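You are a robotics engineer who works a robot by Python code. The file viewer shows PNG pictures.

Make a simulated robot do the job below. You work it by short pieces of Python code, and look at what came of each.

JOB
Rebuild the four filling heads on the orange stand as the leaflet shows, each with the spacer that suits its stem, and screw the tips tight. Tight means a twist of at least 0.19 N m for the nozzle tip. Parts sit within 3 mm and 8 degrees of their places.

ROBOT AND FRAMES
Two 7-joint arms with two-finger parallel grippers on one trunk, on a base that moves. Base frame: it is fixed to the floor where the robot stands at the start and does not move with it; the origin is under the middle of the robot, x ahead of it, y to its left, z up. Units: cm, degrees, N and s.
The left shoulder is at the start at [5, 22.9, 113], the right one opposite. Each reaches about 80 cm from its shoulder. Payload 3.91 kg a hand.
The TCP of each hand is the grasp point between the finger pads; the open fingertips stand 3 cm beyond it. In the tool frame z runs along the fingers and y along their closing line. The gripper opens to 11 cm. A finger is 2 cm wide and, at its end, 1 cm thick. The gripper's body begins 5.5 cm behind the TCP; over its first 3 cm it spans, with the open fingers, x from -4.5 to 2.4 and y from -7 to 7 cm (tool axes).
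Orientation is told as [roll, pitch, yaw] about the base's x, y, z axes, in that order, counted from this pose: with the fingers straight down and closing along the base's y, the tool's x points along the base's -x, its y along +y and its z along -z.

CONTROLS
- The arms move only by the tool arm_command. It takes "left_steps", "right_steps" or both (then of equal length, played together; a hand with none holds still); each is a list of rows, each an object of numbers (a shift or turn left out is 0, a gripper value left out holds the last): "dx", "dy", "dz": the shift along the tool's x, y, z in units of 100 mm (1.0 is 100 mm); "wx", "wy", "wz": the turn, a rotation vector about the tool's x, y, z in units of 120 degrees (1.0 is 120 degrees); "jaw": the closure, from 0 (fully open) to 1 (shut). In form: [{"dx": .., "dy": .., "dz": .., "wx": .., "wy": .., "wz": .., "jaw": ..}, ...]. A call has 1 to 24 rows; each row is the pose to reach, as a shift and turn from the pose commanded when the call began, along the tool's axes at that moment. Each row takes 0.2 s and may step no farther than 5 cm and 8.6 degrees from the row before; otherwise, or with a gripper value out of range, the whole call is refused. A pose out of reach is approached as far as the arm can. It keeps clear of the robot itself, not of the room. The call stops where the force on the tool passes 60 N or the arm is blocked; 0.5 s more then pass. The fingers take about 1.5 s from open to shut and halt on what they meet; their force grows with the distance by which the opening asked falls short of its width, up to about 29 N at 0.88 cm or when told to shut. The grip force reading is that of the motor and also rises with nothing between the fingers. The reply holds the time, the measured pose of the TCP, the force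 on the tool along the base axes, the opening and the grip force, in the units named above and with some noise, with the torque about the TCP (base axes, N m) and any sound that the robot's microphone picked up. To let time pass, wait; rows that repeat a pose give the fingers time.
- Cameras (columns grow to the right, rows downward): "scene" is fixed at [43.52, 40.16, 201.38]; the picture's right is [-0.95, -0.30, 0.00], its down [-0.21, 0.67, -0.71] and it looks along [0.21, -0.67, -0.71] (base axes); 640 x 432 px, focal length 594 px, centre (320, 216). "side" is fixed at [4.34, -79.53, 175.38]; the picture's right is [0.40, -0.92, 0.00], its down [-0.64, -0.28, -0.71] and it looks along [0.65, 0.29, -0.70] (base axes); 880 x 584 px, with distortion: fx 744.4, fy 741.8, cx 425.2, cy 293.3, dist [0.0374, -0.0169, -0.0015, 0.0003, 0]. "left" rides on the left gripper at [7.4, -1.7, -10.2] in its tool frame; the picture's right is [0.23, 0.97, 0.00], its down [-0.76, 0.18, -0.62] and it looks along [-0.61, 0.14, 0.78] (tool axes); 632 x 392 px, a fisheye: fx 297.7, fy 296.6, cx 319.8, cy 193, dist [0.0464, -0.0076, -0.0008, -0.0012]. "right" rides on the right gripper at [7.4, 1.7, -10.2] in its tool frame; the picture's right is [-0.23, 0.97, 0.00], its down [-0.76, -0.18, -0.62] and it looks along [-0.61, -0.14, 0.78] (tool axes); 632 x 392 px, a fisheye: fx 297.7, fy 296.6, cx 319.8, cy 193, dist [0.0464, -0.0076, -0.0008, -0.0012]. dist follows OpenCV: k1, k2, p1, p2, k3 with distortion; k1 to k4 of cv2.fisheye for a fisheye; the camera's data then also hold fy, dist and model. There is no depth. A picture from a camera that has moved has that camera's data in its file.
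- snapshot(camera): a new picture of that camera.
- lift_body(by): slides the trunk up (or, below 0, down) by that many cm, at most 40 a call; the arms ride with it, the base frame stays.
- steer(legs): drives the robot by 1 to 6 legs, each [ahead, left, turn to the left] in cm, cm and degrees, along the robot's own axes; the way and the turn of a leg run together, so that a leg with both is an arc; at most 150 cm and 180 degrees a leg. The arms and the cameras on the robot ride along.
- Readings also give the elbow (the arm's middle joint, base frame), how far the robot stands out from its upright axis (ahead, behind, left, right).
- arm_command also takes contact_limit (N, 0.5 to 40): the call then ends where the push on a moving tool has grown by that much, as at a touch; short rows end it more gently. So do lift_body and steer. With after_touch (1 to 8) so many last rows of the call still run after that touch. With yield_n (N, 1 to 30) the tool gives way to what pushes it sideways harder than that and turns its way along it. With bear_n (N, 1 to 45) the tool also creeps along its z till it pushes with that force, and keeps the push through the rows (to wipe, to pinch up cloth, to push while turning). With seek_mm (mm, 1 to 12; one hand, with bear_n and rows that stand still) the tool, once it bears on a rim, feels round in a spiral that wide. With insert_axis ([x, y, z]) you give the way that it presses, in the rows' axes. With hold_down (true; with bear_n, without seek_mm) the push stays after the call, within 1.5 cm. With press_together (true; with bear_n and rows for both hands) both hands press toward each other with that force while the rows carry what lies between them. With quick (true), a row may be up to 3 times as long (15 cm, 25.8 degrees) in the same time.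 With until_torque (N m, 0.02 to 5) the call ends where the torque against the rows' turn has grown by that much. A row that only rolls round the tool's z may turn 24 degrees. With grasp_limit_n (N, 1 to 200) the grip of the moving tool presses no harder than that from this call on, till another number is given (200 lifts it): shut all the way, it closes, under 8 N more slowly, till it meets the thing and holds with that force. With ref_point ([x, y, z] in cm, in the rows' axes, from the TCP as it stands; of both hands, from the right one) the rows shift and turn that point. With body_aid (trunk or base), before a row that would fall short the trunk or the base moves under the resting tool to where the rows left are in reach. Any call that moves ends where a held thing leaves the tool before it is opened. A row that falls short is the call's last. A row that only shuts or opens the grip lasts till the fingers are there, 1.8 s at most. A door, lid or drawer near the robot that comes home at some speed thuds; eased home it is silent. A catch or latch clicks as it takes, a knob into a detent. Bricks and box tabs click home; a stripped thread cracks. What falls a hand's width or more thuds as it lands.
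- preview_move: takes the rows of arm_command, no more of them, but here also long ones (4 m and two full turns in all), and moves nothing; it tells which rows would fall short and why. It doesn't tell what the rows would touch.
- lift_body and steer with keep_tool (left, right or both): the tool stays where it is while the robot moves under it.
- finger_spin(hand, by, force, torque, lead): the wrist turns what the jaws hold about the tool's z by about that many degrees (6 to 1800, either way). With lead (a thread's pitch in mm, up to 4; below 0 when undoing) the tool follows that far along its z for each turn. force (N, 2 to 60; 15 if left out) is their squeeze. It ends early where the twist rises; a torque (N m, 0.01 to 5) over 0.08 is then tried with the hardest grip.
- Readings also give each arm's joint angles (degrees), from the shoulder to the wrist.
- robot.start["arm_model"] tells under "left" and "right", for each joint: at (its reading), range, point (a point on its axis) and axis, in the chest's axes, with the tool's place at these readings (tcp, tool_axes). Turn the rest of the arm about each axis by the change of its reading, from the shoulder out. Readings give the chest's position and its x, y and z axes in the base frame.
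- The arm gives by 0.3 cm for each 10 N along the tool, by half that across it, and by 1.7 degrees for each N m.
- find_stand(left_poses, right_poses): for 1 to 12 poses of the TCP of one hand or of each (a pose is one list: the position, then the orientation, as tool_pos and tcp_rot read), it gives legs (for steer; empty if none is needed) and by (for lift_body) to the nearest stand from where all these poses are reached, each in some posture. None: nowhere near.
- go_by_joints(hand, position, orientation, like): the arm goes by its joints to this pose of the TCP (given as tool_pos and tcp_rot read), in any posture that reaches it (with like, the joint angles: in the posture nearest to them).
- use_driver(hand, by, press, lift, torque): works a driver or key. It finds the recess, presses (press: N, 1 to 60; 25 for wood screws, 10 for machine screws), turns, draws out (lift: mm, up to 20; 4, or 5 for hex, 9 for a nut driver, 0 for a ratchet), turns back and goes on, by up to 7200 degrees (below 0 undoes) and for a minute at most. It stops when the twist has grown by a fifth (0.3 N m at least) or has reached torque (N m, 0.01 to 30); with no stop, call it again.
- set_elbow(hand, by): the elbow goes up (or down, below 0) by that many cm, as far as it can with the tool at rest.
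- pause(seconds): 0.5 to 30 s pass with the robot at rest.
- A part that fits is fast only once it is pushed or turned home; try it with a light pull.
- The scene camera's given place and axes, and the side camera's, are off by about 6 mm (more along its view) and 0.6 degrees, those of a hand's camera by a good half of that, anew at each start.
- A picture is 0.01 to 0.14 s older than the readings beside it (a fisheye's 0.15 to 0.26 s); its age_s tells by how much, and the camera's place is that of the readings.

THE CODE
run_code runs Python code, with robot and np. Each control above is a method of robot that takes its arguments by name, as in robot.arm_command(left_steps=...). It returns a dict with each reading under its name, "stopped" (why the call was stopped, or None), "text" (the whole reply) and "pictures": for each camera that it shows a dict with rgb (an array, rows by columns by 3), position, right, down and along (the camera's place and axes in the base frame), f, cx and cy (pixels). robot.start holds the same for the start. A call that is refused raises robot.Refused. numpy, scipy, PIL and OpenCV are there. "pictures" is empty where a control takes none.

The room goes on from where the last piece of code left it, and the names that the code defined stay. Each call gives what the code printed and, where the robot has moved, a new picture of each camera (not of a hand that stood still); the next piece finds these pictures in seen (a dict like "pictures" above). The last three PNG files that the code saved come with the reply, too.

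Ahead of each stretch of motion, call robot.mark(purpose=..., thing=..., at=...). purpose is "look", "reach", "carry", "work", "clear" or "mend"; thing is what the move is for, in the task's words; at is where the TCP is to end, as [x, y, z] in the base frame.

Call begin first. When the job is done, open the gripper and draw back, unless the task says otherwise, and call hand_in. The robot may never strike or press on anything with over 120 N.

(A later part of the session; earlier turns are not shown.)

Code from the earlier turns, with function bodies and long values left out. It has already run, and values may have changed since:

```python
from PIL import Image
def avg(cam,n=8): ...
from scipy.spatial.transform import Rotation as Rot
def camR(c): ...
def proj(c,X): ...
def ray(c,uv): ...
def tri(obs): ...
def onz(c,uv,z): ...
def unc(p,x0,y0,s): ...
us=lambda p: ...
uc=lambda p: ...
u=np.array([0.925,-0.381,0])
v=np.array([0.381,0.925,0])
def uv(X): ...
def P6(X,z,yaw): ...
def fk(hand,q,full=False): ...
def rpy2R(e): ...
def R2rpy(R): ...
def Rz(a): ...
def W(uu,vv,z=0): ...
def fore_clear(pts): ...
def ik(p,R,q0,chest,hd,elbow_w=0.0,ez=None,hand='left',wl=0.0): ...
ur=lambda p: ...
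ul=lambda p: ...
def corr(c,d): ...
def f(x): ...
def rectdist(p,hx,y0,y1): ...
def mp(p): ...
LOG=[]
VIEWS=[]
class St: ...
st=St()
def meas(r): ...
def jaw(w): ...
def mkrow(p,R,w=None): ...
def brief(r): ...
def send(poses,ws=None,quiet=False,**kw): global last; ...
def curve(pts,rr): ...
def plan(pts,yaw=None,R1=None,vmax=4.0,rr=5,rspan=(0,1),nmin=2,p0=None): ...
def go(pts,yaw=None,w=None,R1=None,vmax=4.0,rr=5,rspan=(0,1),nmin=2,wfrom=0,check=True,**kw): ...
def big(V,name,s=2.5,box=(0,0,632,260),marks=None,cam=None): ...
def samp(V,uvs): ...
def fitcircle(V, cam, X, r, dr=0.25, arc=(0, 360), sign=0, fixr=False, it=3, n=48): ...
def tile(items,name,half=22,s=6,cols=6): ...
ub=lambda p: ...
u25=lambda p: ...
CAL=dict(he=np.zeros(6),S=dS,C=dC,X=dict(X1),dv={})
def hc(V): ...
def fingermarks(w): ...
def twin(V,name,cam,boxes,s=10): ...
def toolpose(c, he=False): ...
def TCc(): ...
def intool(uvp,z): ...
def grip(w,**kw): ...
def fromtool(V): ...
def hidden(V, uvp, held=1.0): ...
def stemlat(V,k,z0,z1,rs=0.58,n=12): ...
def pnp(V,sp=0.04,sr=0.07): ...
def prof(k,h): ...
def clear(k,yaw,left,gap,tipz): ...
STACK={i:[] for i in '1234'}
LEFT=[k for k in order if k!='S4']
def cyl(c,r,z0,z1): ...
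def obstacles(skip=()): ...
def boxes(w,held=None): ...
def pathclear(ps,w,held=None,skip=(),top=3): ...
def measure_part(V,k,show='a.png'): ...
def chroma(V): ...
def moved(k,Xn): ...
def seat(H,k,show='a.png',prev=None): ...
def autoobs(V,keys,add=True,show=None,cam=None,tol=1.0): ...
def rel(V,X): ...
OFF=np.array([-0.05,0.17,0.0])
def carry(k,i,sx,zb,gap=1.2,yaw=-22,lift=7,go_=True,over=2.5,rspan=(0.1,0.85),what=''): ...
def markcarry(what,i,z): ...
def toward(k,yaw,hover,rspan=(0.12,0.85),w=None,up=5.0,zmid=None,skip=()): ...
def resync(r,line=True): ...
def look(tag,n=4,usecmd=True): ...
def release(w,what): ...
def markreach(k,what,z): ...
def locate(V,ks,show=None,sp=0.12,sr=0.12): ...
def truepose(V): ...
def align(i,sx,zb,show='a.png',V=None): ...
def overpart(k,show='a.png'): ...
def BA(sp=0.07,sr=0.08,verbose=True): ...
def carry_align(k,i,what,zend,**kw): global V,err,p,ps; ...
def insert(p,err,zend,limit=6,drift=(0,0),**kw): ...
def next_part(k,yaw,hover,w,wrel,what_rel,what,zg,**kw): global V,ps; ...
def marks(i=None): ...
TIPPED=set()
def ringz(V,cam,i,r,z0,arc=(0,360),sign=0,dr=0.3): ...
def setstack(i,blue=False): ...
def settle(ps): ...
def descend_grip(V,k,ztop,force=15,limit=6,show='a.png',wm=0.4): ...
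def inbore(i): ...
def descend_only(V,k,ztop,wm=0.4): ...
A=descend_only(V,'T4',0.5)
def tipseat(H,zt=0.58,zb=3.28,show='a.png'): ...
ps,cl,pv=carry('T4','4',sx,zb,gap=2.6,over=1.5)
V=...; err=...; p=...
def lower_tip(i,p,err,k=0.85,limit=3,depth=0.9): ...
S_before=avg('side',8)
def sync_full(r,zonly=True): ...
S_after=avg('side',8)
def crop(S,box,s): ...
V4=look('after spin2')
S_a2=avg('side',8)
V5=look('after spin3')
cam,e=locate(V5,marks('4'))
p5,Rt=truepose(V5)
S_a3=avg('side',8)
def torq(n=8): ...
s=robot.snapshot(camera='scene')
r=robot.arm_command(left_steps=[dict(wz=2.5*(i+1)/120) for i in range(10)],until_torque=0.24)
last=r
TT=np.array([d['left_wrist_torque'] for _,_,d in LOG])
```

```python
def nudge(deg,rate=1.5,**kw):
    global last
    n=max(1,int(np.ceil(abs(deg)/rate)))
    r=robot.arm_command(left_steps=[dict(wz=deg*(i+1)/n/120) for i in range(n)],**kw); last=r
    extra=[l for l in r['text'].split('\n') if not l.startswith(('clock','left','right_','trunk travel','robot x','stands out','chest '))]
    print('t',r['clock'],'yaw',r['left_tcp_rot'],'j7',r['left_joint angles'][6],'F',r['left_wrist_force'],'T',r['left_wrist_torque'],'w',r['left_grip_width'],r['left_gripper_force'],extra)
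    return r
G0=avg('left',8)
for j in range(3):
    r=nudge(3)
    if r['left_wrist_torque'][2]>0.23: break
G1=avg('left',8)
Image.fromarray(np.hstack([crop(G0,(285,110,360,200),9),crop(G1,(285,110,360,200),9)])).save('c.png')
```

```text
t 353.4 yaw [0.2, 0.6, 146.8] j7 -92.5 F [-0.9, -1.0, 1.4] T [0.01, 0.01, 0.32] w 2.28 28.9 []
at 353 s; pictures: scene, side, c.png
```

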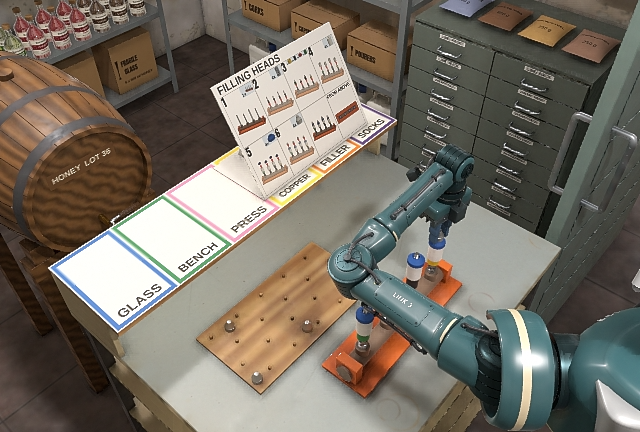

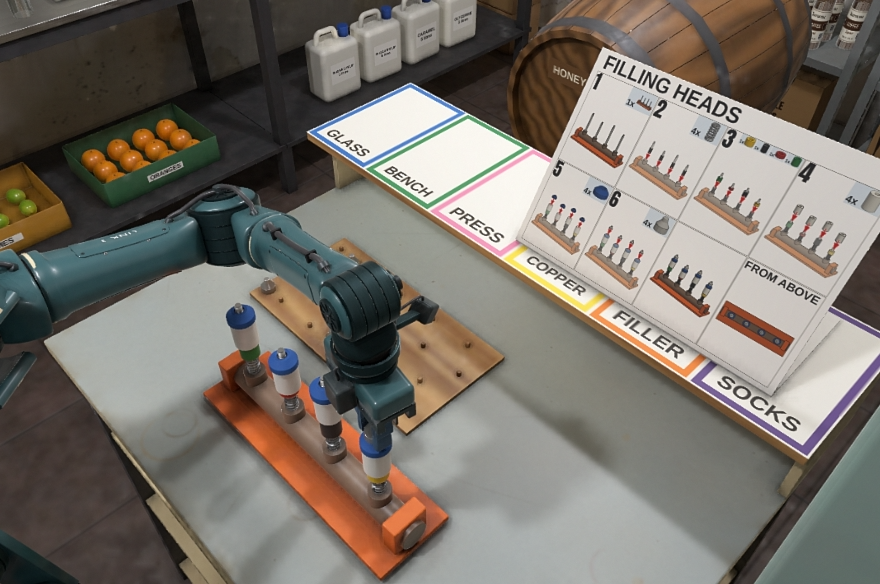

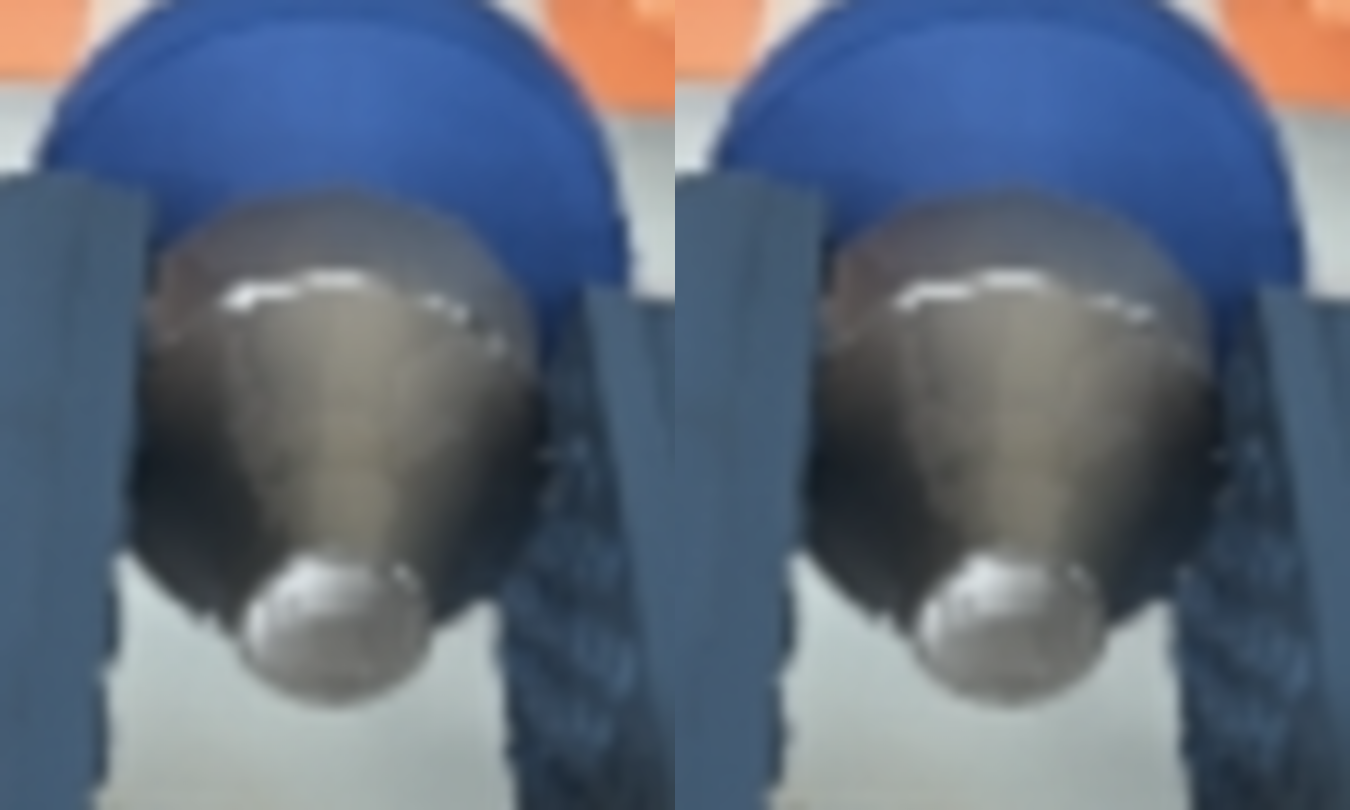

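```python
for k in ['T3','T2','T1']:
    print(k,np.round(CAL['X'][k],2),uv(CAL['X'][k]))
    print([(y,round(float(np.atleast_1d(clear(k,y,LEFT,3.4,0.28))[0]),2) if not isinstance(clear(k,y,LEFT,3.4,0.28),tuple) else clear(k,y,LEFT,3.4,0.28)) for y in range(-170,10,10)])
```

```text
T3 [ 70.65 -33.92  88.22] [78.3 -4.5 88.2]
[(-170, (np.float64(0.7375209141449726), 'p6')), (-160, (np.float64(1.1738010207044645), 'p17')), (-150, (np.float64(1.385771231464455), 'p17')), (-140, (np.float64(0.9139263651638014), 'p7')), (-130, (np.float64(0.23051116194022553), 'p7')), (-120, (np.float64(-0.42), 'p7')), (-110, (np.float64(-0.42), 'p7')), (-100, (np.float64(-0.42), 'p7')), (-90, (np.float64(-0.06177068422646409), 'p7')), (-80, (np.float64(0.41023709540798786), 'p17')), (-70, (np.float64(-0.018885649801612614), 'p17')), (-60, (np.float64(-0.42), 'p17')), (-50, (np.float64(-0.42), 'p17')), (-40, (np.float64(-0.42), 'p17')), (-30, (np.float64(-0.42), 'p17')), (-20, (np.float64(-0.42), 'p6')), (-10, (np.float64(-0.42), 'p6')), (0, (np.float64(-0.12467524401304614), 'p6'))]
T2 [ 87.66 -28.46  88.22] [91.9  7.1 88.2]
[(-170, (np.float64(-0.42), 'p18')), (-160, (np.float64(0.1532001849461168), 'p18')), (-150, (np.float64(-0.11636055469909917), 'p1')), (-140, (np.float64(-0.42), 'p1')), (-130, (np.float64(-0.42), 'p1')), (-120, (np.float64(-0.42), 'p1')), (-110, (np.float64(0.20972849714710068), 'p1')), (-100, (np.float64(0.8744111722418175), 'p1')), (-90, (np.float64(1.4693793248960416), 'p1')), (-80, (np.float64(1.8547484490213142), 'p0')), (-70, (np.float64(1.2017319666508333), 'p0')), (-60, (np.float64(0.4690554851340531), 'p0')), (-50, (np.float64(-0.3210189913903248), 'p0')), (-40, (np.float64(-0.42), 'p0')), (-30, (np.float64(-0.42), 'p0')), (-20, (np.float64(-0.42), 'p18')),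 (-10, (np.float64(-0.42), 'p18')), (0, (np.float64(-0.42), 'p18'))]
T1 [ 76.61 -18.06  88.21] [77.7 12.5 88.2]
[(-170, (np.float64(0.7855441879873064), 'p19')), (-160, (np.float64(1.30313029351194), 'p19')), (-150, (np.float64(1.1389168227481288), 'p2')), (-140, (np.float64(0.3426515788787418), 'p2')), (-130, (np.float64(-0.42), 'p2')), (-120, (np.float64(-0.42), 'p2')), (-110, (np.float64(-0.42), 'p2')), (-100, (np.float64(0.2763643654873051), 'p2')), (-90, (np.float64(1.0778261964377363), 'p2')), (-80, (np.float64(1.7536197003349043), 'p19')), (-70, (np.float64(1.3224165569942086), 'p19')), (-60, (np.float64(0.8078864742989809), 'p19')), (-50, (np.float64(0.225663188447132), 'p19')), (-40, (np.float64(-0.40656274063993), 'p19')), (-30, (np.float64(-0.42), 'p19')), (-20, (np.float64(-0.42), 'p19')), (-10, (np.float64(-0.42), 'p19')), (0, (np.float64(0.20094373836988838), 'p19'))]
at 353 s; pictures: none, as the robot has not moved
```

```python
for k in ['T3','T2','T1']:
    print(k,[(y,round(float(clear(k,y,LEFT,0.6,0.28)[0]),1)) for y in range(-180,0,10)])
```

```text
T3 [(-180, 0.5), (-170, 0.9), (-160, 1.2), (-150, 1.4), (-140, 1.2), (-130, 1.0), (-120, 1.1), (-110, 1.2), (-100, 1.1), (-90, 0.8), (-80, 0.4), (-70, -0.0), (-60, -0.4), (-50, -0.3), (-40, -0.3), (-30, -0.3), (-20, -0.3), (-10, 0.1)]
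T2 [(-180, 0.5), (-170, 0.4), (-160, 0.4), (-150, 0.8), (-140, 1.0), (-130, 1.1), (-120, 1.0), (-110, 0.9), (-100, 1.1), (-90, 1.5), (-80, 2.0), (-70, 1.6), (-60, 1.4), (-50, 1.2), (-40, 0.8), (-30, 0.4), (-20, 0.4), (-10, 0.5)]
T1 [(-180, 0.5), (-170, 0.8), (-160, 1.3), (-150, 1.7), (-140, 1.7), (-130, 1.8), (-120, 1.8), (-110, 1.8), (-100, 1.7), (-90, 1.8), (-80, 1.8), (-70, 1.3), (-60, 0.9), (-50, 0.5), (-40, 0.5), (-30, 0.6), (-20, 0.6), (-10, 0.5)]
at 353 s; pictures: none, as the robot has not moved
```

```python
def tipstack(i):
    zt=CAL['X']['st'+i][2]; setstack(i,True); STACK[i]+=[(1.2,zt-1.05,zt+0.15),(0.85,zt+0.15,zt+0.9),(0.5,zt+0.9,zt+1.7)]; TIPPED.add(i)
def let_go(i,what):
    global last
    s=CAL['X']['st'+i]; robot.mark(purpose='clear',thing=what,at=[float(s[0]),float(s[1]),float(s[2]+6.5)])
    r=robot.arm_command(left_steps=[dict(jaw=jaw(3.4))]); last=r
    V=avg('left',4); p1,R1=meas(r); p2,R2=toolpose(V)
    st.p=(p1+p2)/2-OFF-[0,0,0.05]; st.R=Rot.from_matrix([R1,R2]).mean().as_matrix(); st.w=3.4
    brief(r); tipstack(i); return V
def to_tip(k,yaw,what,hover=93.0):
    global ps,V
    X=CAL['X'][k]-OFF; p0=st.p.copy(); U=np.r_[u[:2],0]; Vv=np.r_[v[:2],0]; dv=(X-p0)@Vv
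    pts=[p0+[0,0,5.0],np.r_[(p0+U*9+Vv*np.clip(dv*0.25,-5,5))[:2],p0[2]+5.5],[X[0],X[1],hover+7],[X[0],X[1],hover]]
    ps=plan(pts,yaw=yaw,rr=[2.5,8,4],rspan=(0.08,0.9))
    cl=pathclear(ps,3.4,top=6); pv=robot.preview_move(left_steps=[mkrow(p,R) for p,R in ps])['text']
    print(len(ps),cl,pv)
    if 'every row' in pv and cl[0][1][0]>0.1 and len(ps)<=22:
        markreach(k,what,88.75); r=send(settle(ps)); V=overpart(k); return True
    print('NOT SENT')
G2=let_go('4','first nozzle tip')
to_tip('T3',-112,'second nozzle tip')
```

```text
t 354.0 pos [46.25, -54.26, 106.82] rot [0.2, 0.6, 146.2] F [-0.7, 0.0, 0.2] T [0.02, -0.03, 0.04] w 3.34 0.0 stop None
   cmd [ 46.33 -54.4  106.85] [  0.2   0.6 146.2] q [78.2, 50.7, -63.4, 99.0, 84.5, -108.0, -92.9] elb [ 65.5  -3.9 116.5] chest [8.44, -15.22, 120.05]
   >> left joints allow a turn about the tool's z of: [70.0, -260.0]
18 [(('st4', 'tipL'), (0.48, 0)), (('st4', 'tipR'), (0.56, 0)), (('st4', 'fL'), (1.27, 0)), (('st4', 'fR'), (1.33, 0)), (('T3', 'tipL'), (2.13, 17)), (('T3', 'tipR'), (2.25, 17))] every row is in reach
t 358.2 pos [70.66, -34.11, 92.89] rot [0.0, 0.1, -112.2] F [1.0, 0.2, 0.0] T [0.01, -0.01, 0.0] w 3.34 0.1 stop None
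   cmd [ 70.7  -34.09  93.  ] [   0.    0. -112.] q [72.4, 93.5, -87.9, 94.4, 89.8, -74.6, -35.9] elb [ 59.8  17.6 120.1] chest [8.29, -15.28, 119.98]
   >> left joints allow a turn about the tool's z of: [130.0, -200.0]
marks [('T2', [0.0, 0.1])]
T3 seen-map [-0.08 -0.01  0.  ] r 0.49 rms 0.011 true-cmd [-0.02 -0.16  0.03] local [ 0.25 -0.23  4.81]
at 358 s; pictures: scene, left, side, a.png
```

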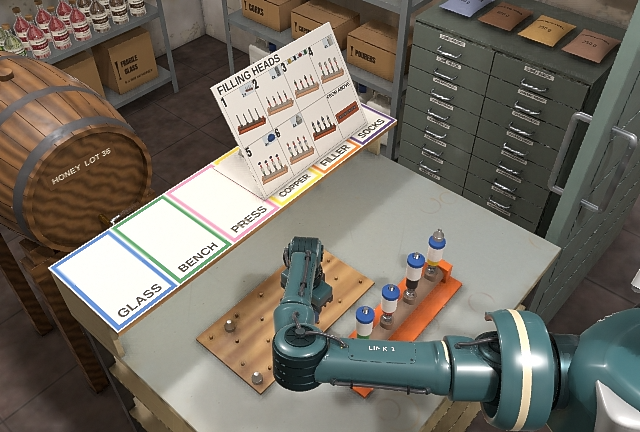

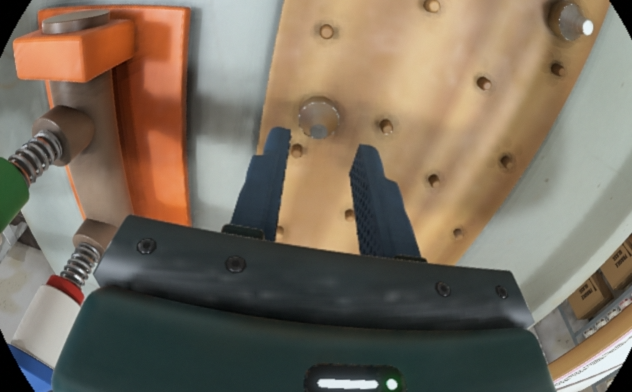

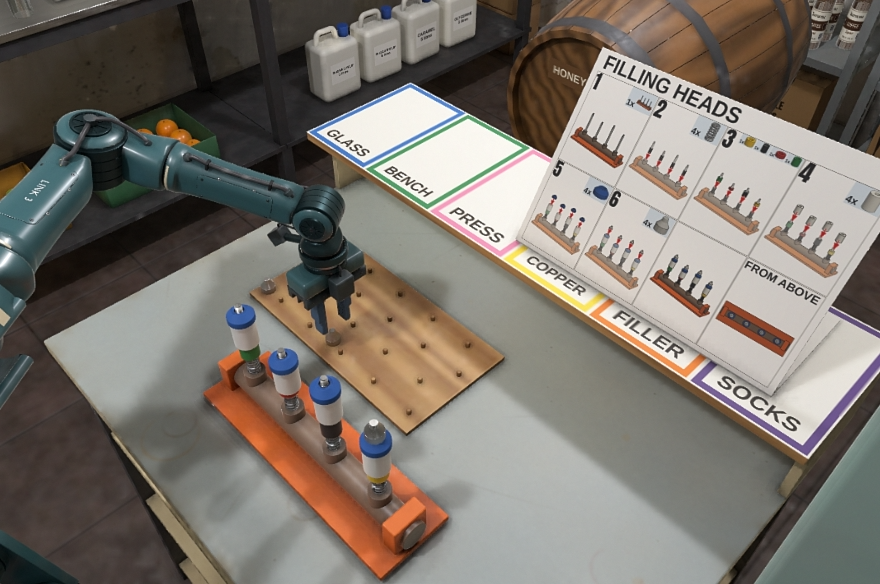

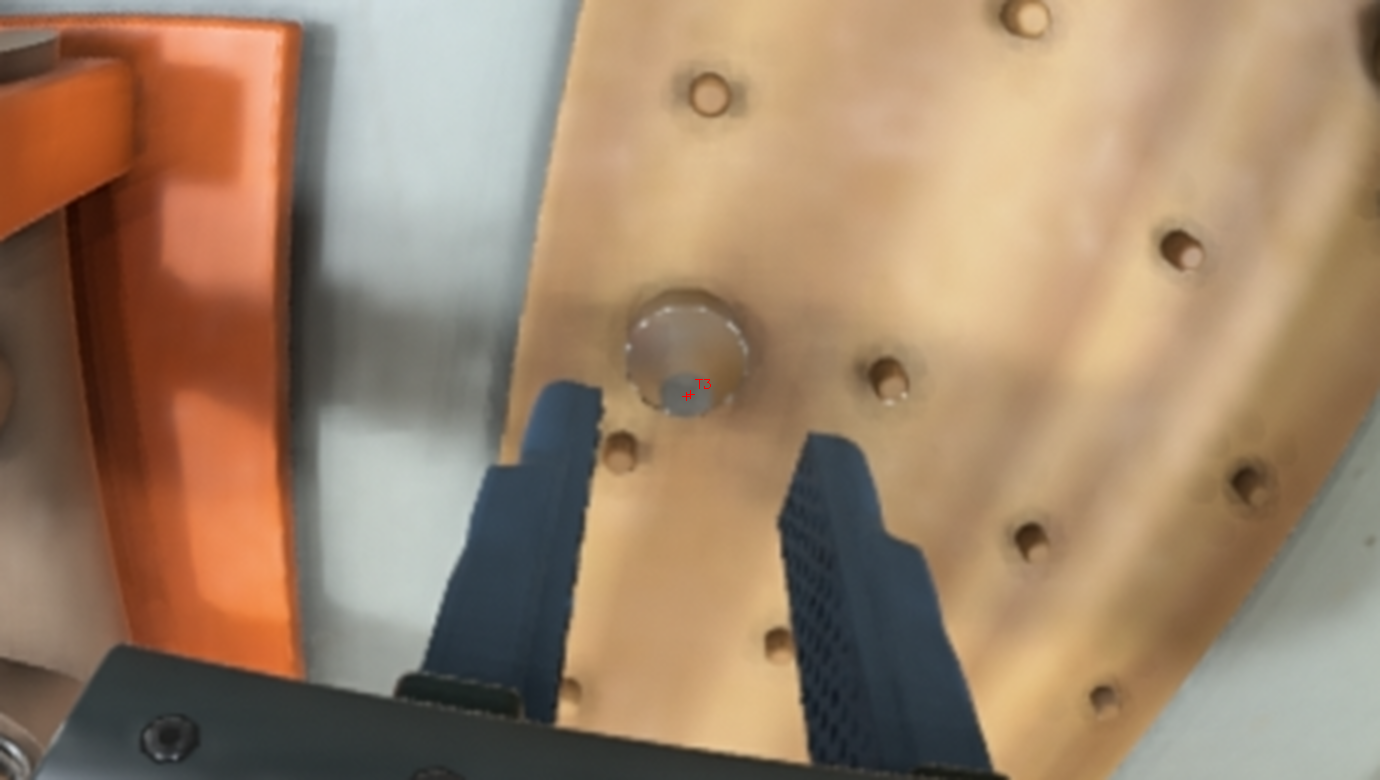

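```python
print(V['raw'])
def down_tip(V,k):
    global A,OFF
    p1,p2=V['raw']; pt,Rt=truepose(V); zt=(p1[2]+p2[2]+pt[2]+st.p[2]+OFF[2])/4
    res=fitcircle(V,TCc(),Rt.T@(V['res']['X']-pt)*[1,1,0]+[0,0,zt-88.2],0.48,dr=0.2,sign=0,it=4)
    r2=fitcircle(V,TCc(),res['X']+[0,0,1.57],1.19,dr=0.2,arc=(-110,110),sign=0,it=3)
    print('top local',np.round(res['X'],3),round(res['r'],3),'shoulder',np.round(r2['X'],3),round(r2['r'],3))
    loc=res['X']*[1,1,0]; d=st.R@loc; c=st.p+[d[0],d[1],88.75-zt]
    ps=plan([[c[0],c[1],st.p[2]-1.0],c],vmax=1.5,rr=1); r=send(ps+[ps[-1]],contact_limit=6)
    if r['stopped']: resync(r); return None
    A=look('round '+k); print(A['raw'])
    return tipseat(A)
q=down_tip(V,'T3')
```

```text
(array([ 70.66, -34.11,  92.89]), array([ 70.66572459, -34.27831895,  92.96361031]))
top local [ 0.271 -0.234  4.771] 0.486 shoulder [ 0.258 -0.234  6.341] 1.245
t 360.5 pos [70.7, -33.74, 88.73] rot [0.0, 0.1, -112.3] F [-0.1, 0.2, 1.1] T [0.02, 0.01, 0.01] w 3.34 0.1 stop None
   cmd [ 70.58 -33.75  88.78] [   0.    0. -112.] q [68.2, 91.6, -91.1, 92.3, 89.6, -67.1, -36.1] elb [ 60.2  16.5 119.6] chest [8.27, -15.27, 119.98]
   >> left joints allow a turn about the tool's z of: [130.0, -200.0]
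(array([ 70.7 , -33.74,  88.73]), array([ 70.64961074, -33.73186769,  88.73347805]))
top [-0.151 -0.046  0.58 ] 0.441 0.014
shoulder [-0.07  0.    2.13] 1.19 0.009
bottom [-0.085 -0.095  3.28 ] 1.19 0.011
at 361 s; pictures: scene, left, side, a.png
```

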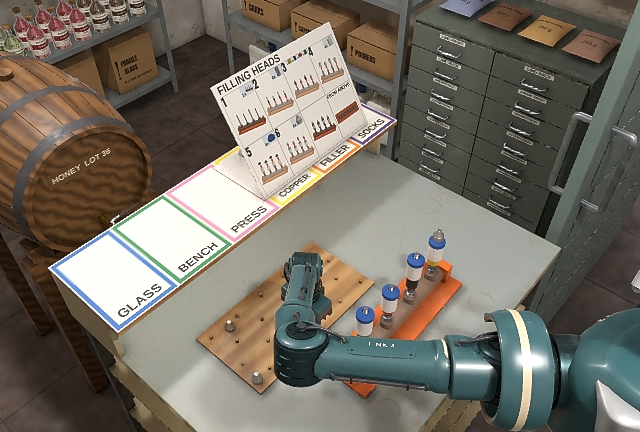

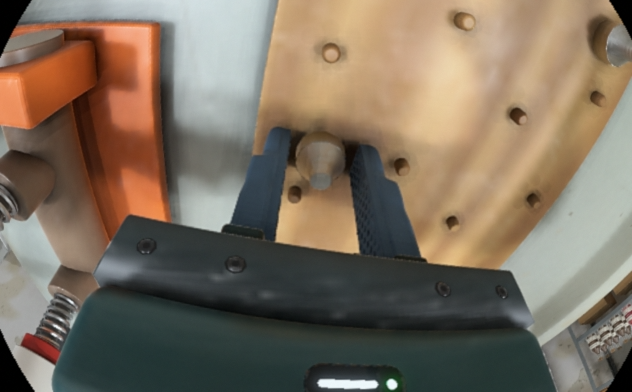

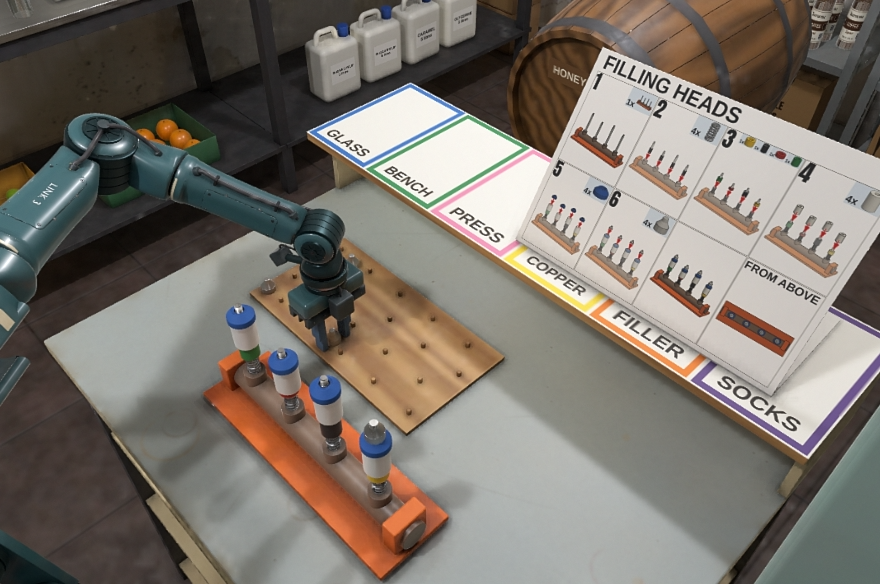

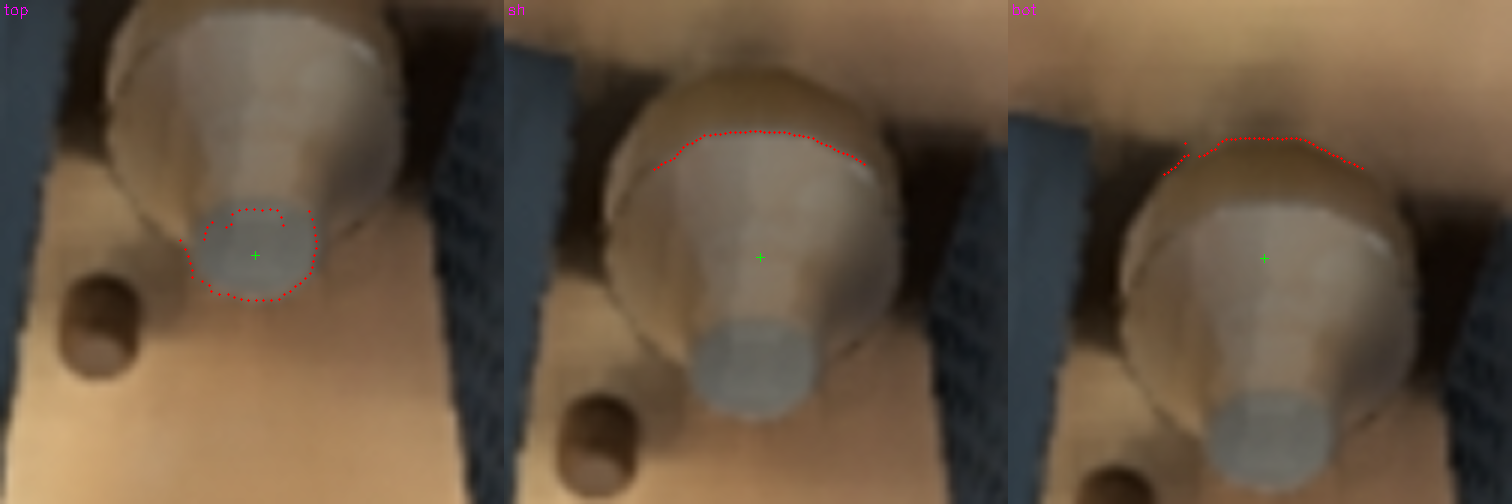

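```python
k='T3'
r=send([(st.p+st.R@np.array([-0.05,-0.03,0]),st.R),(st.p+st.R@np.array([-0.05,-0.03,0]),st.R),(st.p+st.R@np.array([-0.05,-0.03,0]),st.R),(st.p+st.R@np.array([-0.05,-0.03,0]),st.R)],[0,0,0,0],grasp_limit_n=16)
LEFT.remove(k); H=look(k+' held'); H['held']=3.28; print(H['raw'])
q=tipseat(H)
offs=[A['raw'][0]-A['cp'],A['raw'][1]-A['cp'],H['raw'][0]-H['cp'],H['raw'][1]-H['cp'],V['raw'][0]-V['cp'],V['raw'][1]-V['cp']]; print(np.round(offs,2),np.round(np.mean(offs,0),2))
```

```text
t 362.1 pos [70.56, -33.77, 88.86] rot [0.0, 0.1, -112.2] F [0.1, -0.7, 0.2] T [0.0, -0.01, 0.01] w 2.33 13.5 stop None
   cmd [ 70.53 -33.78  88.78] [   0.    0. -112.] q [68.2, 91.6, -91.1, 92.6, 89.5, -67.2, -35.8] elb [ 60.2  16.5 119.6] chest [8.28, -15.28, 119.98]
   >> left joints allow a turn about the tool's z of: [130.0, -200.0]
(array([ 70.56, -33.77,  88.86]), array([ 70.47821934, -33.98864153,  88.7835483 ]))
top [-0.072 -0.04   0.58 ] 0.508 0.041
shoulder [-0.027  0.074  2.13 ] 1.19 0.005
bottom [-0.034 -0.039  3.28 ] 1.19 0.017
[[ 0.12  0.01 -0.05]
 [ 0.07  0.02 -0.05]
 [ 0.03  0.01  0.08]
 [-0.06 -0.2   0.  ]
 [-0.04 -0.02 -0.11]
 [-0.03 -0.19 -0.04]] [ 0.01 -0.06 -0.03]
at 362 s; pictures: scene, left, side, a.png
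```

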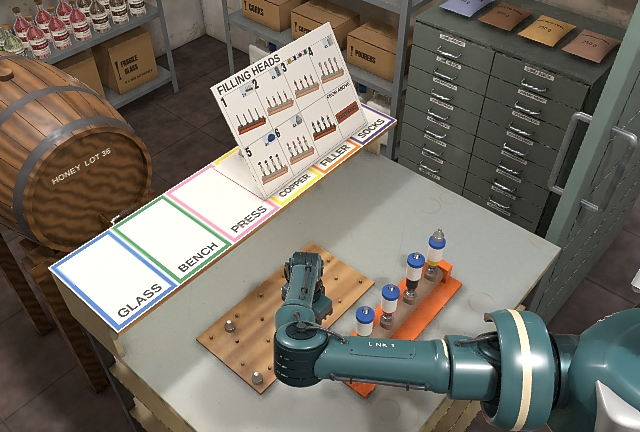

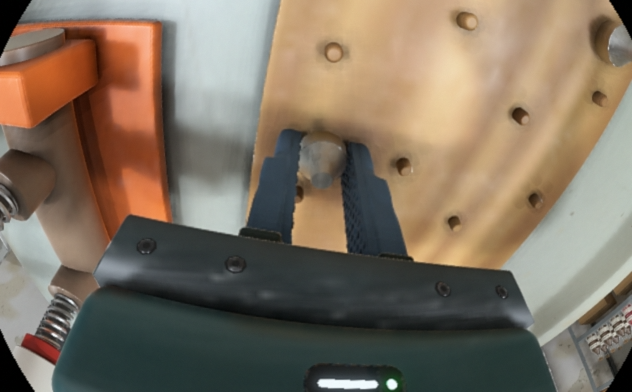

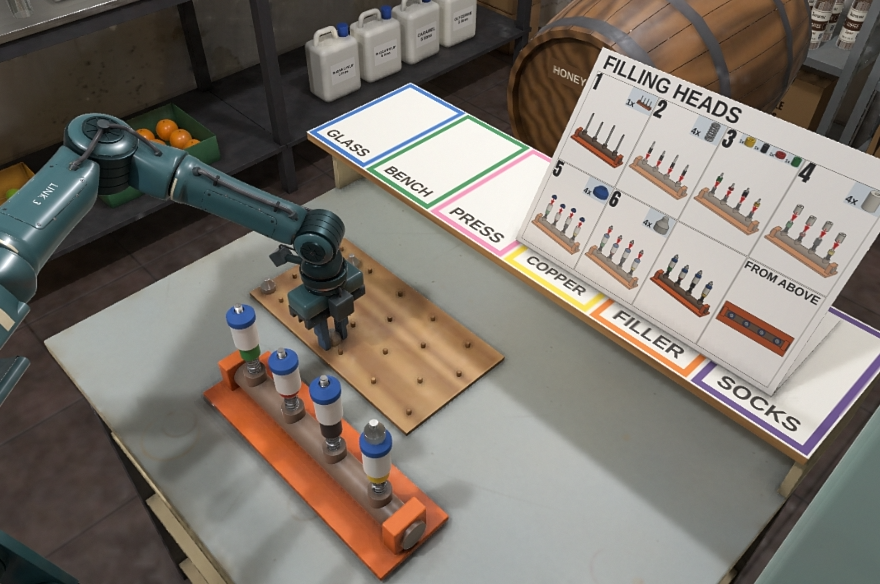

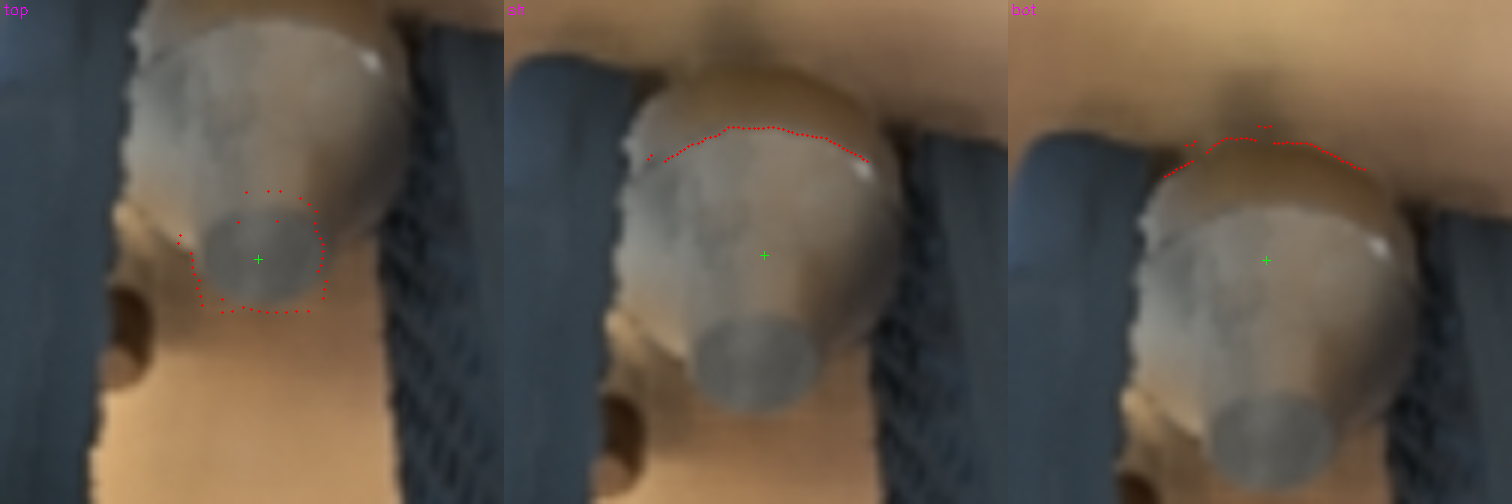

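```python
OFF=np.array([0.0,-0.05,-0.02]); sx=np.array([-0.035,-0.012,0.58]); zb=3.28
def carry_tip(k,i,what):
    global ps,V,p,err
    ps,cl,pv=carry(k,i,sx,zb,gap=2.6,over=1.5)
    far=[c for c in cl if c[0][0].startswith('st') and c[1][0]<0.9 or c[0][0]=='ledge' and c[1][0]<0.9]
    if far or 'every row' not in pv: print('NOT SENT'); return
    markcarry(what,i,CAL['X']['st'+i][2]+zb-0.6); r=send(settle(ps))
    V,p,err=align(i,sx,zb,show='b.png'); print(V['raw'])
    loc=rel(V,CAL['X']['st'+i]); print('stem local by landmarks',np.round(loc,3))
    c=TCc(); r1=fitcircle(V,c,loc,0.45,dr=0.2,arc=(-110,110),sign=-1,fixr=True)
    r2=fitcircle(V,c,loc+[0,0,1.8],1.88,dr=0.25,arc=(60,120),sign=1,fixr=True,n=12)
    r3=fitcircle(V,c,loc+[0,0,2.7],1.88,dr=0.25,arc=(-85,85),sign=1)
    for n_,q_ in(('stud',r1),('cone foot',r3)):
        if q_: print(n_,np.round(q_['X'],3),round(q_['r'],3),round(q_['rms'],3))
    tile([(V,c,n_,q_) for n_,q_ in(('stud',r1),('cone',r3)) if q_],'a.png',half=42,s=7,cols=2)
    tipseat(V,show=None)
# reference: the same fits in the view over the fourth stem, where the tip went straight on
Vr=[x for x in VIEWS if x['tag']=='over st4'][-1]; loc=rel(Vr,CAL['X']['st4']); r3=fitcircle(Vr,TCc(),loc+[0,0,2.7],1.88,dr=0.25,arc=(-85,85),sign=1); print('ref',np.round(loc,3),np.round(r3['X'],3),round(r3['r'],3))
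carry_tip('T3','3','second nozzle tip')
```

```text
ref [-0.073 -0.065  6.019] [-0.084 -0.074  8.719] 1.892
17 [(('pegs', 'held'), (1.34, 0)), (('pegs', 'tipL'), (1.48, 0)), (('pegs', 'tipR'), (1.86, 0)), (('pegs', 'fR'), (2.53, 0))] every row is in reach
t 366.0 pos [49.77, -46.09, 111.94] rot [0.1, 0.1, -22.0] F [-0.9, -0.2, -1.2] T [-0.03, 0.02, -0.01] w 2.33 14.2 stop None
   cmd [ 49.71 -45.96 112.03] [  0.   0. -22.] q [94.7, 67.5, -74.6, 110.5, 99.0, -107.8, 97.8] elb [ 65.3   4.9 121.6] chest [8.28, -15.28, 119.94]
   >> left joints allow a turn about the tool's z of: [270.0, -70.0]
marks [('T1', [-0.3, 0.4]), ('st1', [-0.1, -0.2]), ('st2', [0.3, 0.1])]
true-cmd [ 0.1  -0.05 -0.01] rot [ 1.200e-01  2.000e-02 -2.211e+01] stem-part [-0.11 -0.01 -2.61] edge check None
(array([ 49.77, -46.09, 111.94]), array([ 49.72629661, -45.97464754, 112.04861017]))
stem local by landmarks [ 0.06  -0.064  5.893]
stud [-0.051 -0.058  5.893] 0.45 0.019
cone foot [ 0.037 -0.119  8.593] 1.914 0.008
top [-0.041 -0.003  0.58 ] 0.49 0.012
shoulder [-0.104 -0.042  2.13 ] 1.19 0.024
bottom [-0.066 -0.008  3.28 ] 1.19 0.009
at 366 s; pictures: scene, left, side, b.png, a.png
```

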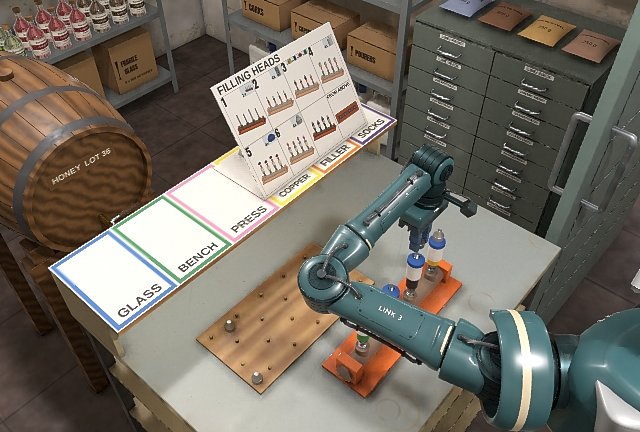

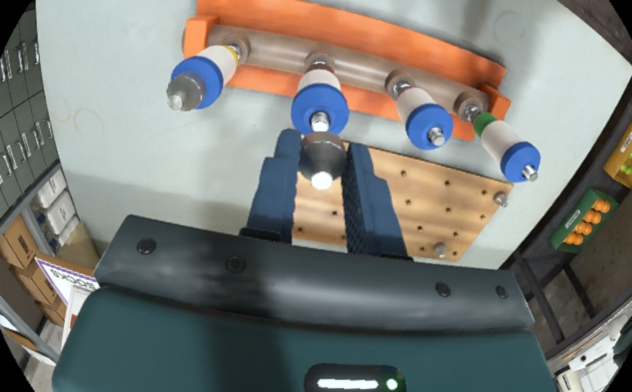

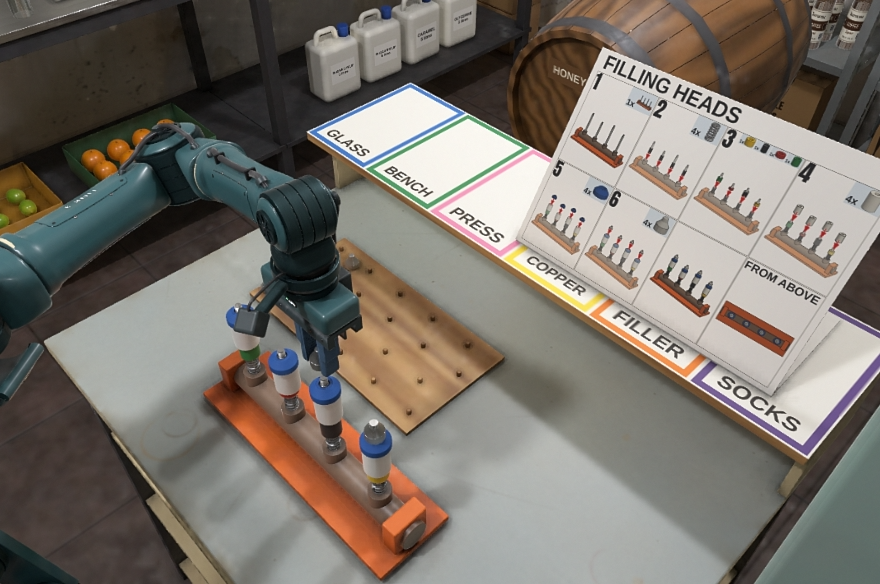

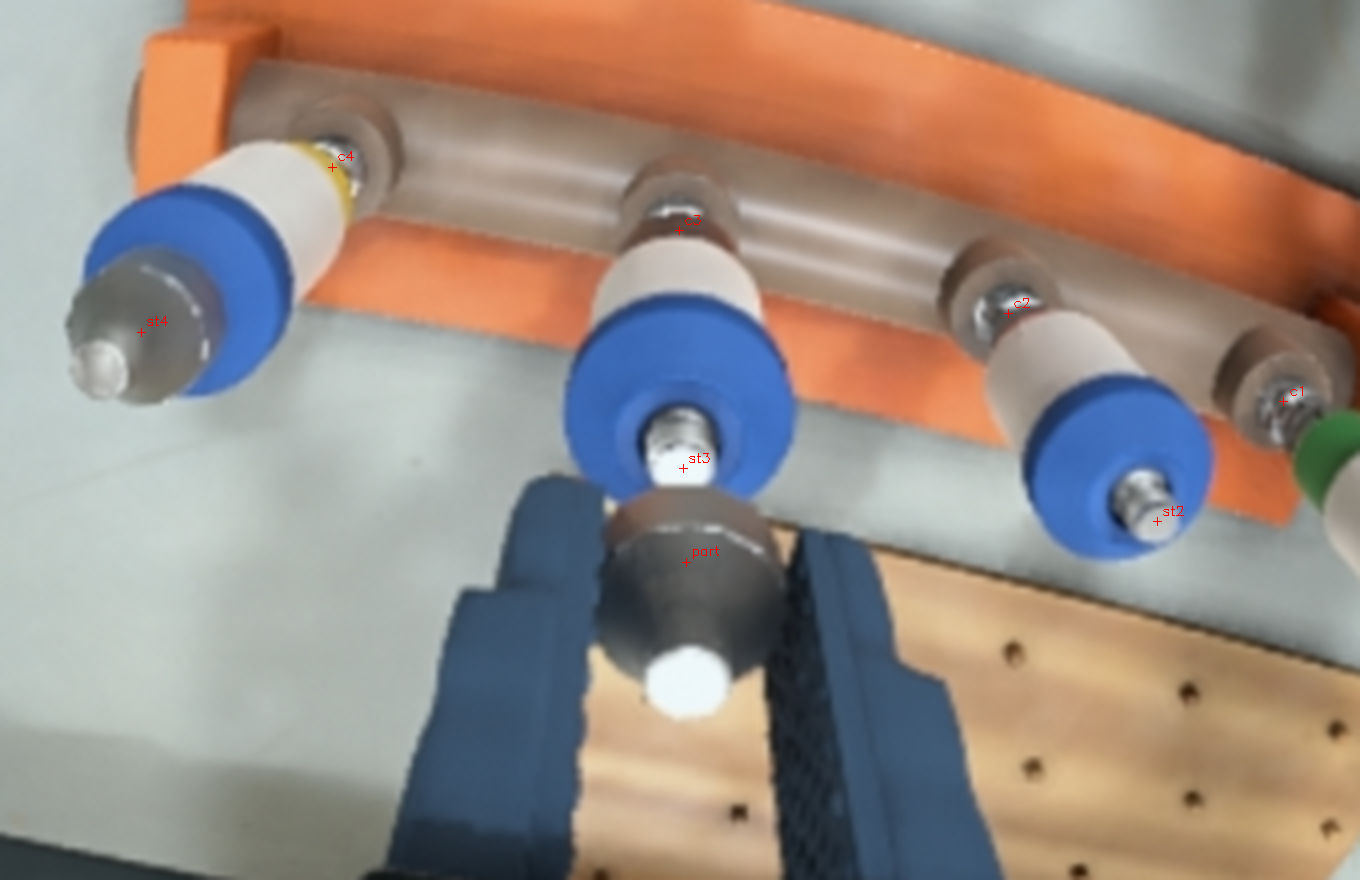

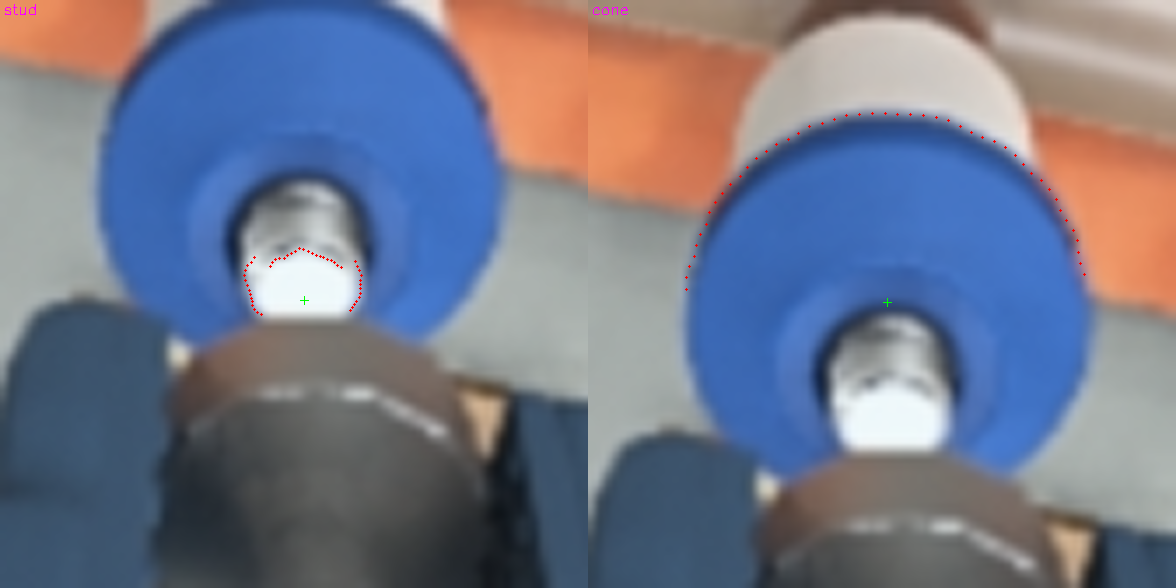

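```python
def lower_tip(i,p,err,k=0.85,limit=3,depth=0.9):
    c=st.p+[k*err[0],k*err[1],0]; z0=st.p[2]+err[2]   # commanded z with the tip's rim level with the stud's top
    g=st.p[2]-z0
    zs=[st.p[2]-x for x in np.linspace(0,g-0.2,int(np.ceil((g-0.2)/0.5))+1)[1:]]+list(np.arange(z0,z0-depth-1e-6,-0.15))
    r=send([(np.array([c[0],c[1],z]),st.R) for z in zs],contact_limit=limit)
    if r['stopped']: resync(r)
    print('rim below stud top by',round(z0-st.p[2],2))
    V2=look('tip on st'+i); V2['held']=zb
    cam,e=locate(V2,marks(i)); p2,Rt=truepose(V2); loc=rel(V2,CAL['X']['st'+i]); print(e,np.round(p2,2),np.round(p2-st.p,2),np.round(R2rpy(Rt),2),'stem local',np.round(loc,2))
    tipseat(V2,show=None); return V2,loc
V2,loc=lower_tip('3',p,err)
def turnrows(deg,rate,lead=0.15,press=0.0):
    n=int(np.ceil(abs(deg)/rate))+1; w=np.ones(n); w[0]=w[-1]=0.5; a=np.cumsum(w)/w.sum()*deg
    return [dict(wz=float(x/120),**({'dz':float((lead*x/360+press*min(1,(j+1)/3))/10)} if (lead or press) else {})) for j,x in enumerate(a)]
print(robot.preview_move(left_steps=turnrows(255,23.5))['text'])
```

```text
t 368.8 pos [49.7, -46.07, 108.87] rot [-0.1, -0.1, -22.1] F [1.4, -3.6, -2.4] T [-0.01, -0.04, 0.01] w 2.33 17.1 stop stopped in row 11 (left hand): the force on the tool changed by as much as was asked; the commanded pose now lies on the row's line, as far along as the tool got
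   cmd [ 49.62 -45.97 108.52] [  0.   0. -22.] q [90.9, 69.0, -75.9, 112.7, 96.0, -103.5, 97.7] elb [ 65.1   5.4 120.7] chest [8.31, -15.32, 119.94]
   >> left joints allow a turn about the tool's z of: [270.0, -70.0]
   >> stopped in row 11 (left hand): the force on the tool changed by as much as was asked; the commanded pose now lies on the row's line, as far along as the tool got
   resync [ 49.62 -45.97 108.89]
rim below stud top by 0.53
[('st1', [-0.2, 0.4]), ('st2', [0.1, -0.4])] [ 49.63 -46.1  108.82] [ 0.01 -0.14 -0.07] [ -0.08  -0.12 -22.18] stem local [-0.06  0.11  2.68]
top [-0.054  0.001  0.58 ] 0.479 0.01
shoulder [-0.113 -0.022  2.13 ] 1.19 0.027
bottom [-0.049  0.016  3.28 ] 1.19 0.025
every row is in reach
at 369 s; pictures: scene, left, side
```

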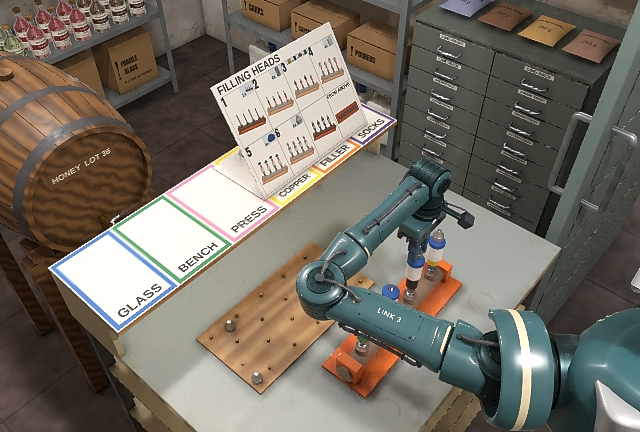

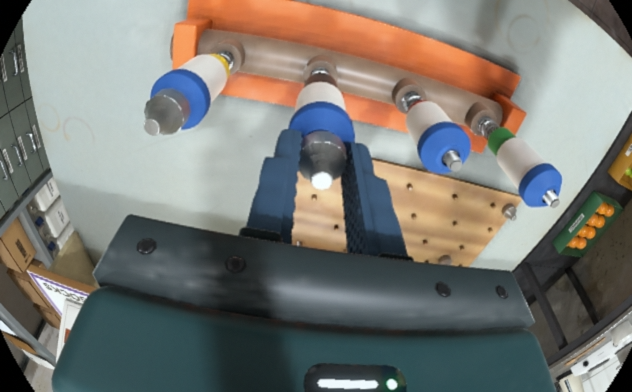

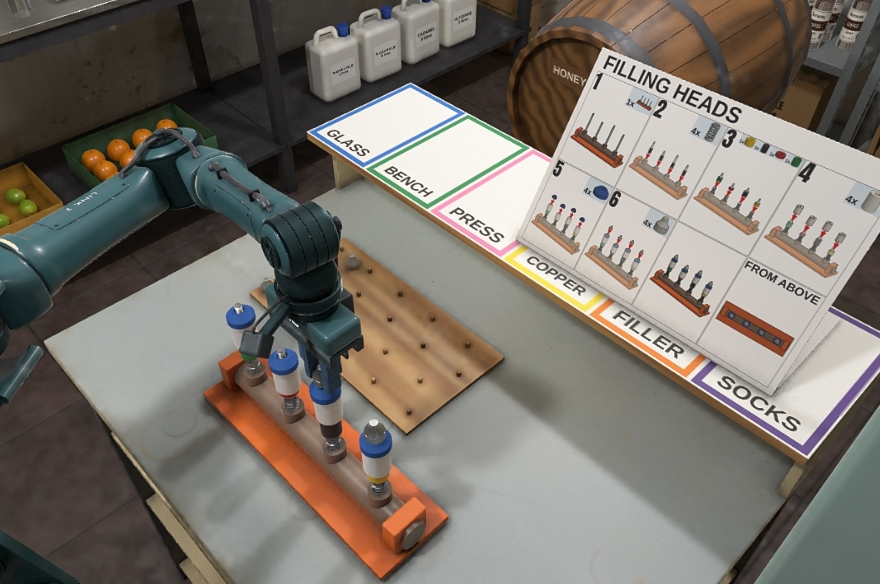

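```python
def rep(r,tag=''):
    extra=[l for l in r['text'].split('\n') if not l.startswith(('clock','left_','right_','trunk travel','robot x','stands out','chest '))]
    print(tag,'t',r['clock'],'pos',r['left_tool_pos'],'rot',r['left_tcp_rot'],'j7',r['left_joint angles'][6],'F',r['left_wrist_force'],'T',r['left_wrist_torque'],'w',r['left_grip_width'],r['left_gripper_force'],'elb',r['left_elbow'],extra)
def rows_turn(deg,rate,shift=(0,0,0),lead=0.15):
    # shift: base-frame cm, spread over the first rows
    n=int(np.ceil(abs(deg)/rate))+1; w=np.ones(n); w[0]=w[-1]=0.5; a=np.cumsum(w)/w.sum()*deg; rows=[]
    sl=st.R.T@np.array(shift,float)
    for j,x in enumerate(a):
        d=sl*min(1,(j+1)/4)+[0,0,lead*x/360]; row=dict(wz=float(x/120))
        if np.abs(d).max()>0: row.update(dx=float(d[0]/10),dy=float(d[1]/10),dz=float(d[2]/10))
        rows.append(row)
    return rows
def cmd(rows,**kw):
    global last
    try: r=robot.arm_command(left_steps=rows,**kw)
    except robot.Refused as e:
        print('refused:',e); r=robot.arm_command(left_steps=rows,quick=True,**kw)
    last=r
    q=rows[-1]; st.p=st.p+st.R@(10*np.array([q.get('dx',0),q.get('dy',0),q.get('dz',0)])); st.R=st.R@Rot.from_rotvec(np.radians(120*np.array([q.get('wx',0),q.get('wy',0),q.get('wz',0)]))).as_matrix()
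    if r['stopped']: st.R=meas(r)[1]
    return r
robot.mark(purpose='work',thing='second nozzle tip',at=[49.74,-46.04,108.4])
r=cmd(rows_turn(255,23.5,shift=(0.055,-0.065,-0.08)),until_torque=0.1,grasp_limit_n=14); rep(r,'stroke 1'); print(np.round(st.p,2),np.round(R2rpy(st.R),1))
```

```text
stroke 1 t 371.6 pos [49.68, -45.98, 108.77] rot [0.0, 0.1, 82.7] j7 -157.4 F [1.5, -2.1, 0.5] T [0.03, 0.01, 0.03] w 2.31 14.7 elb [62.42, -20.0, 119.64] ["left joints allow a turn about the tool's z of: [10.0, -330.0]"]
[ 49.67 -46.03 108.7 ] [ 0.  0. 83.]
at 372 s; pictures: scene, left, side
```

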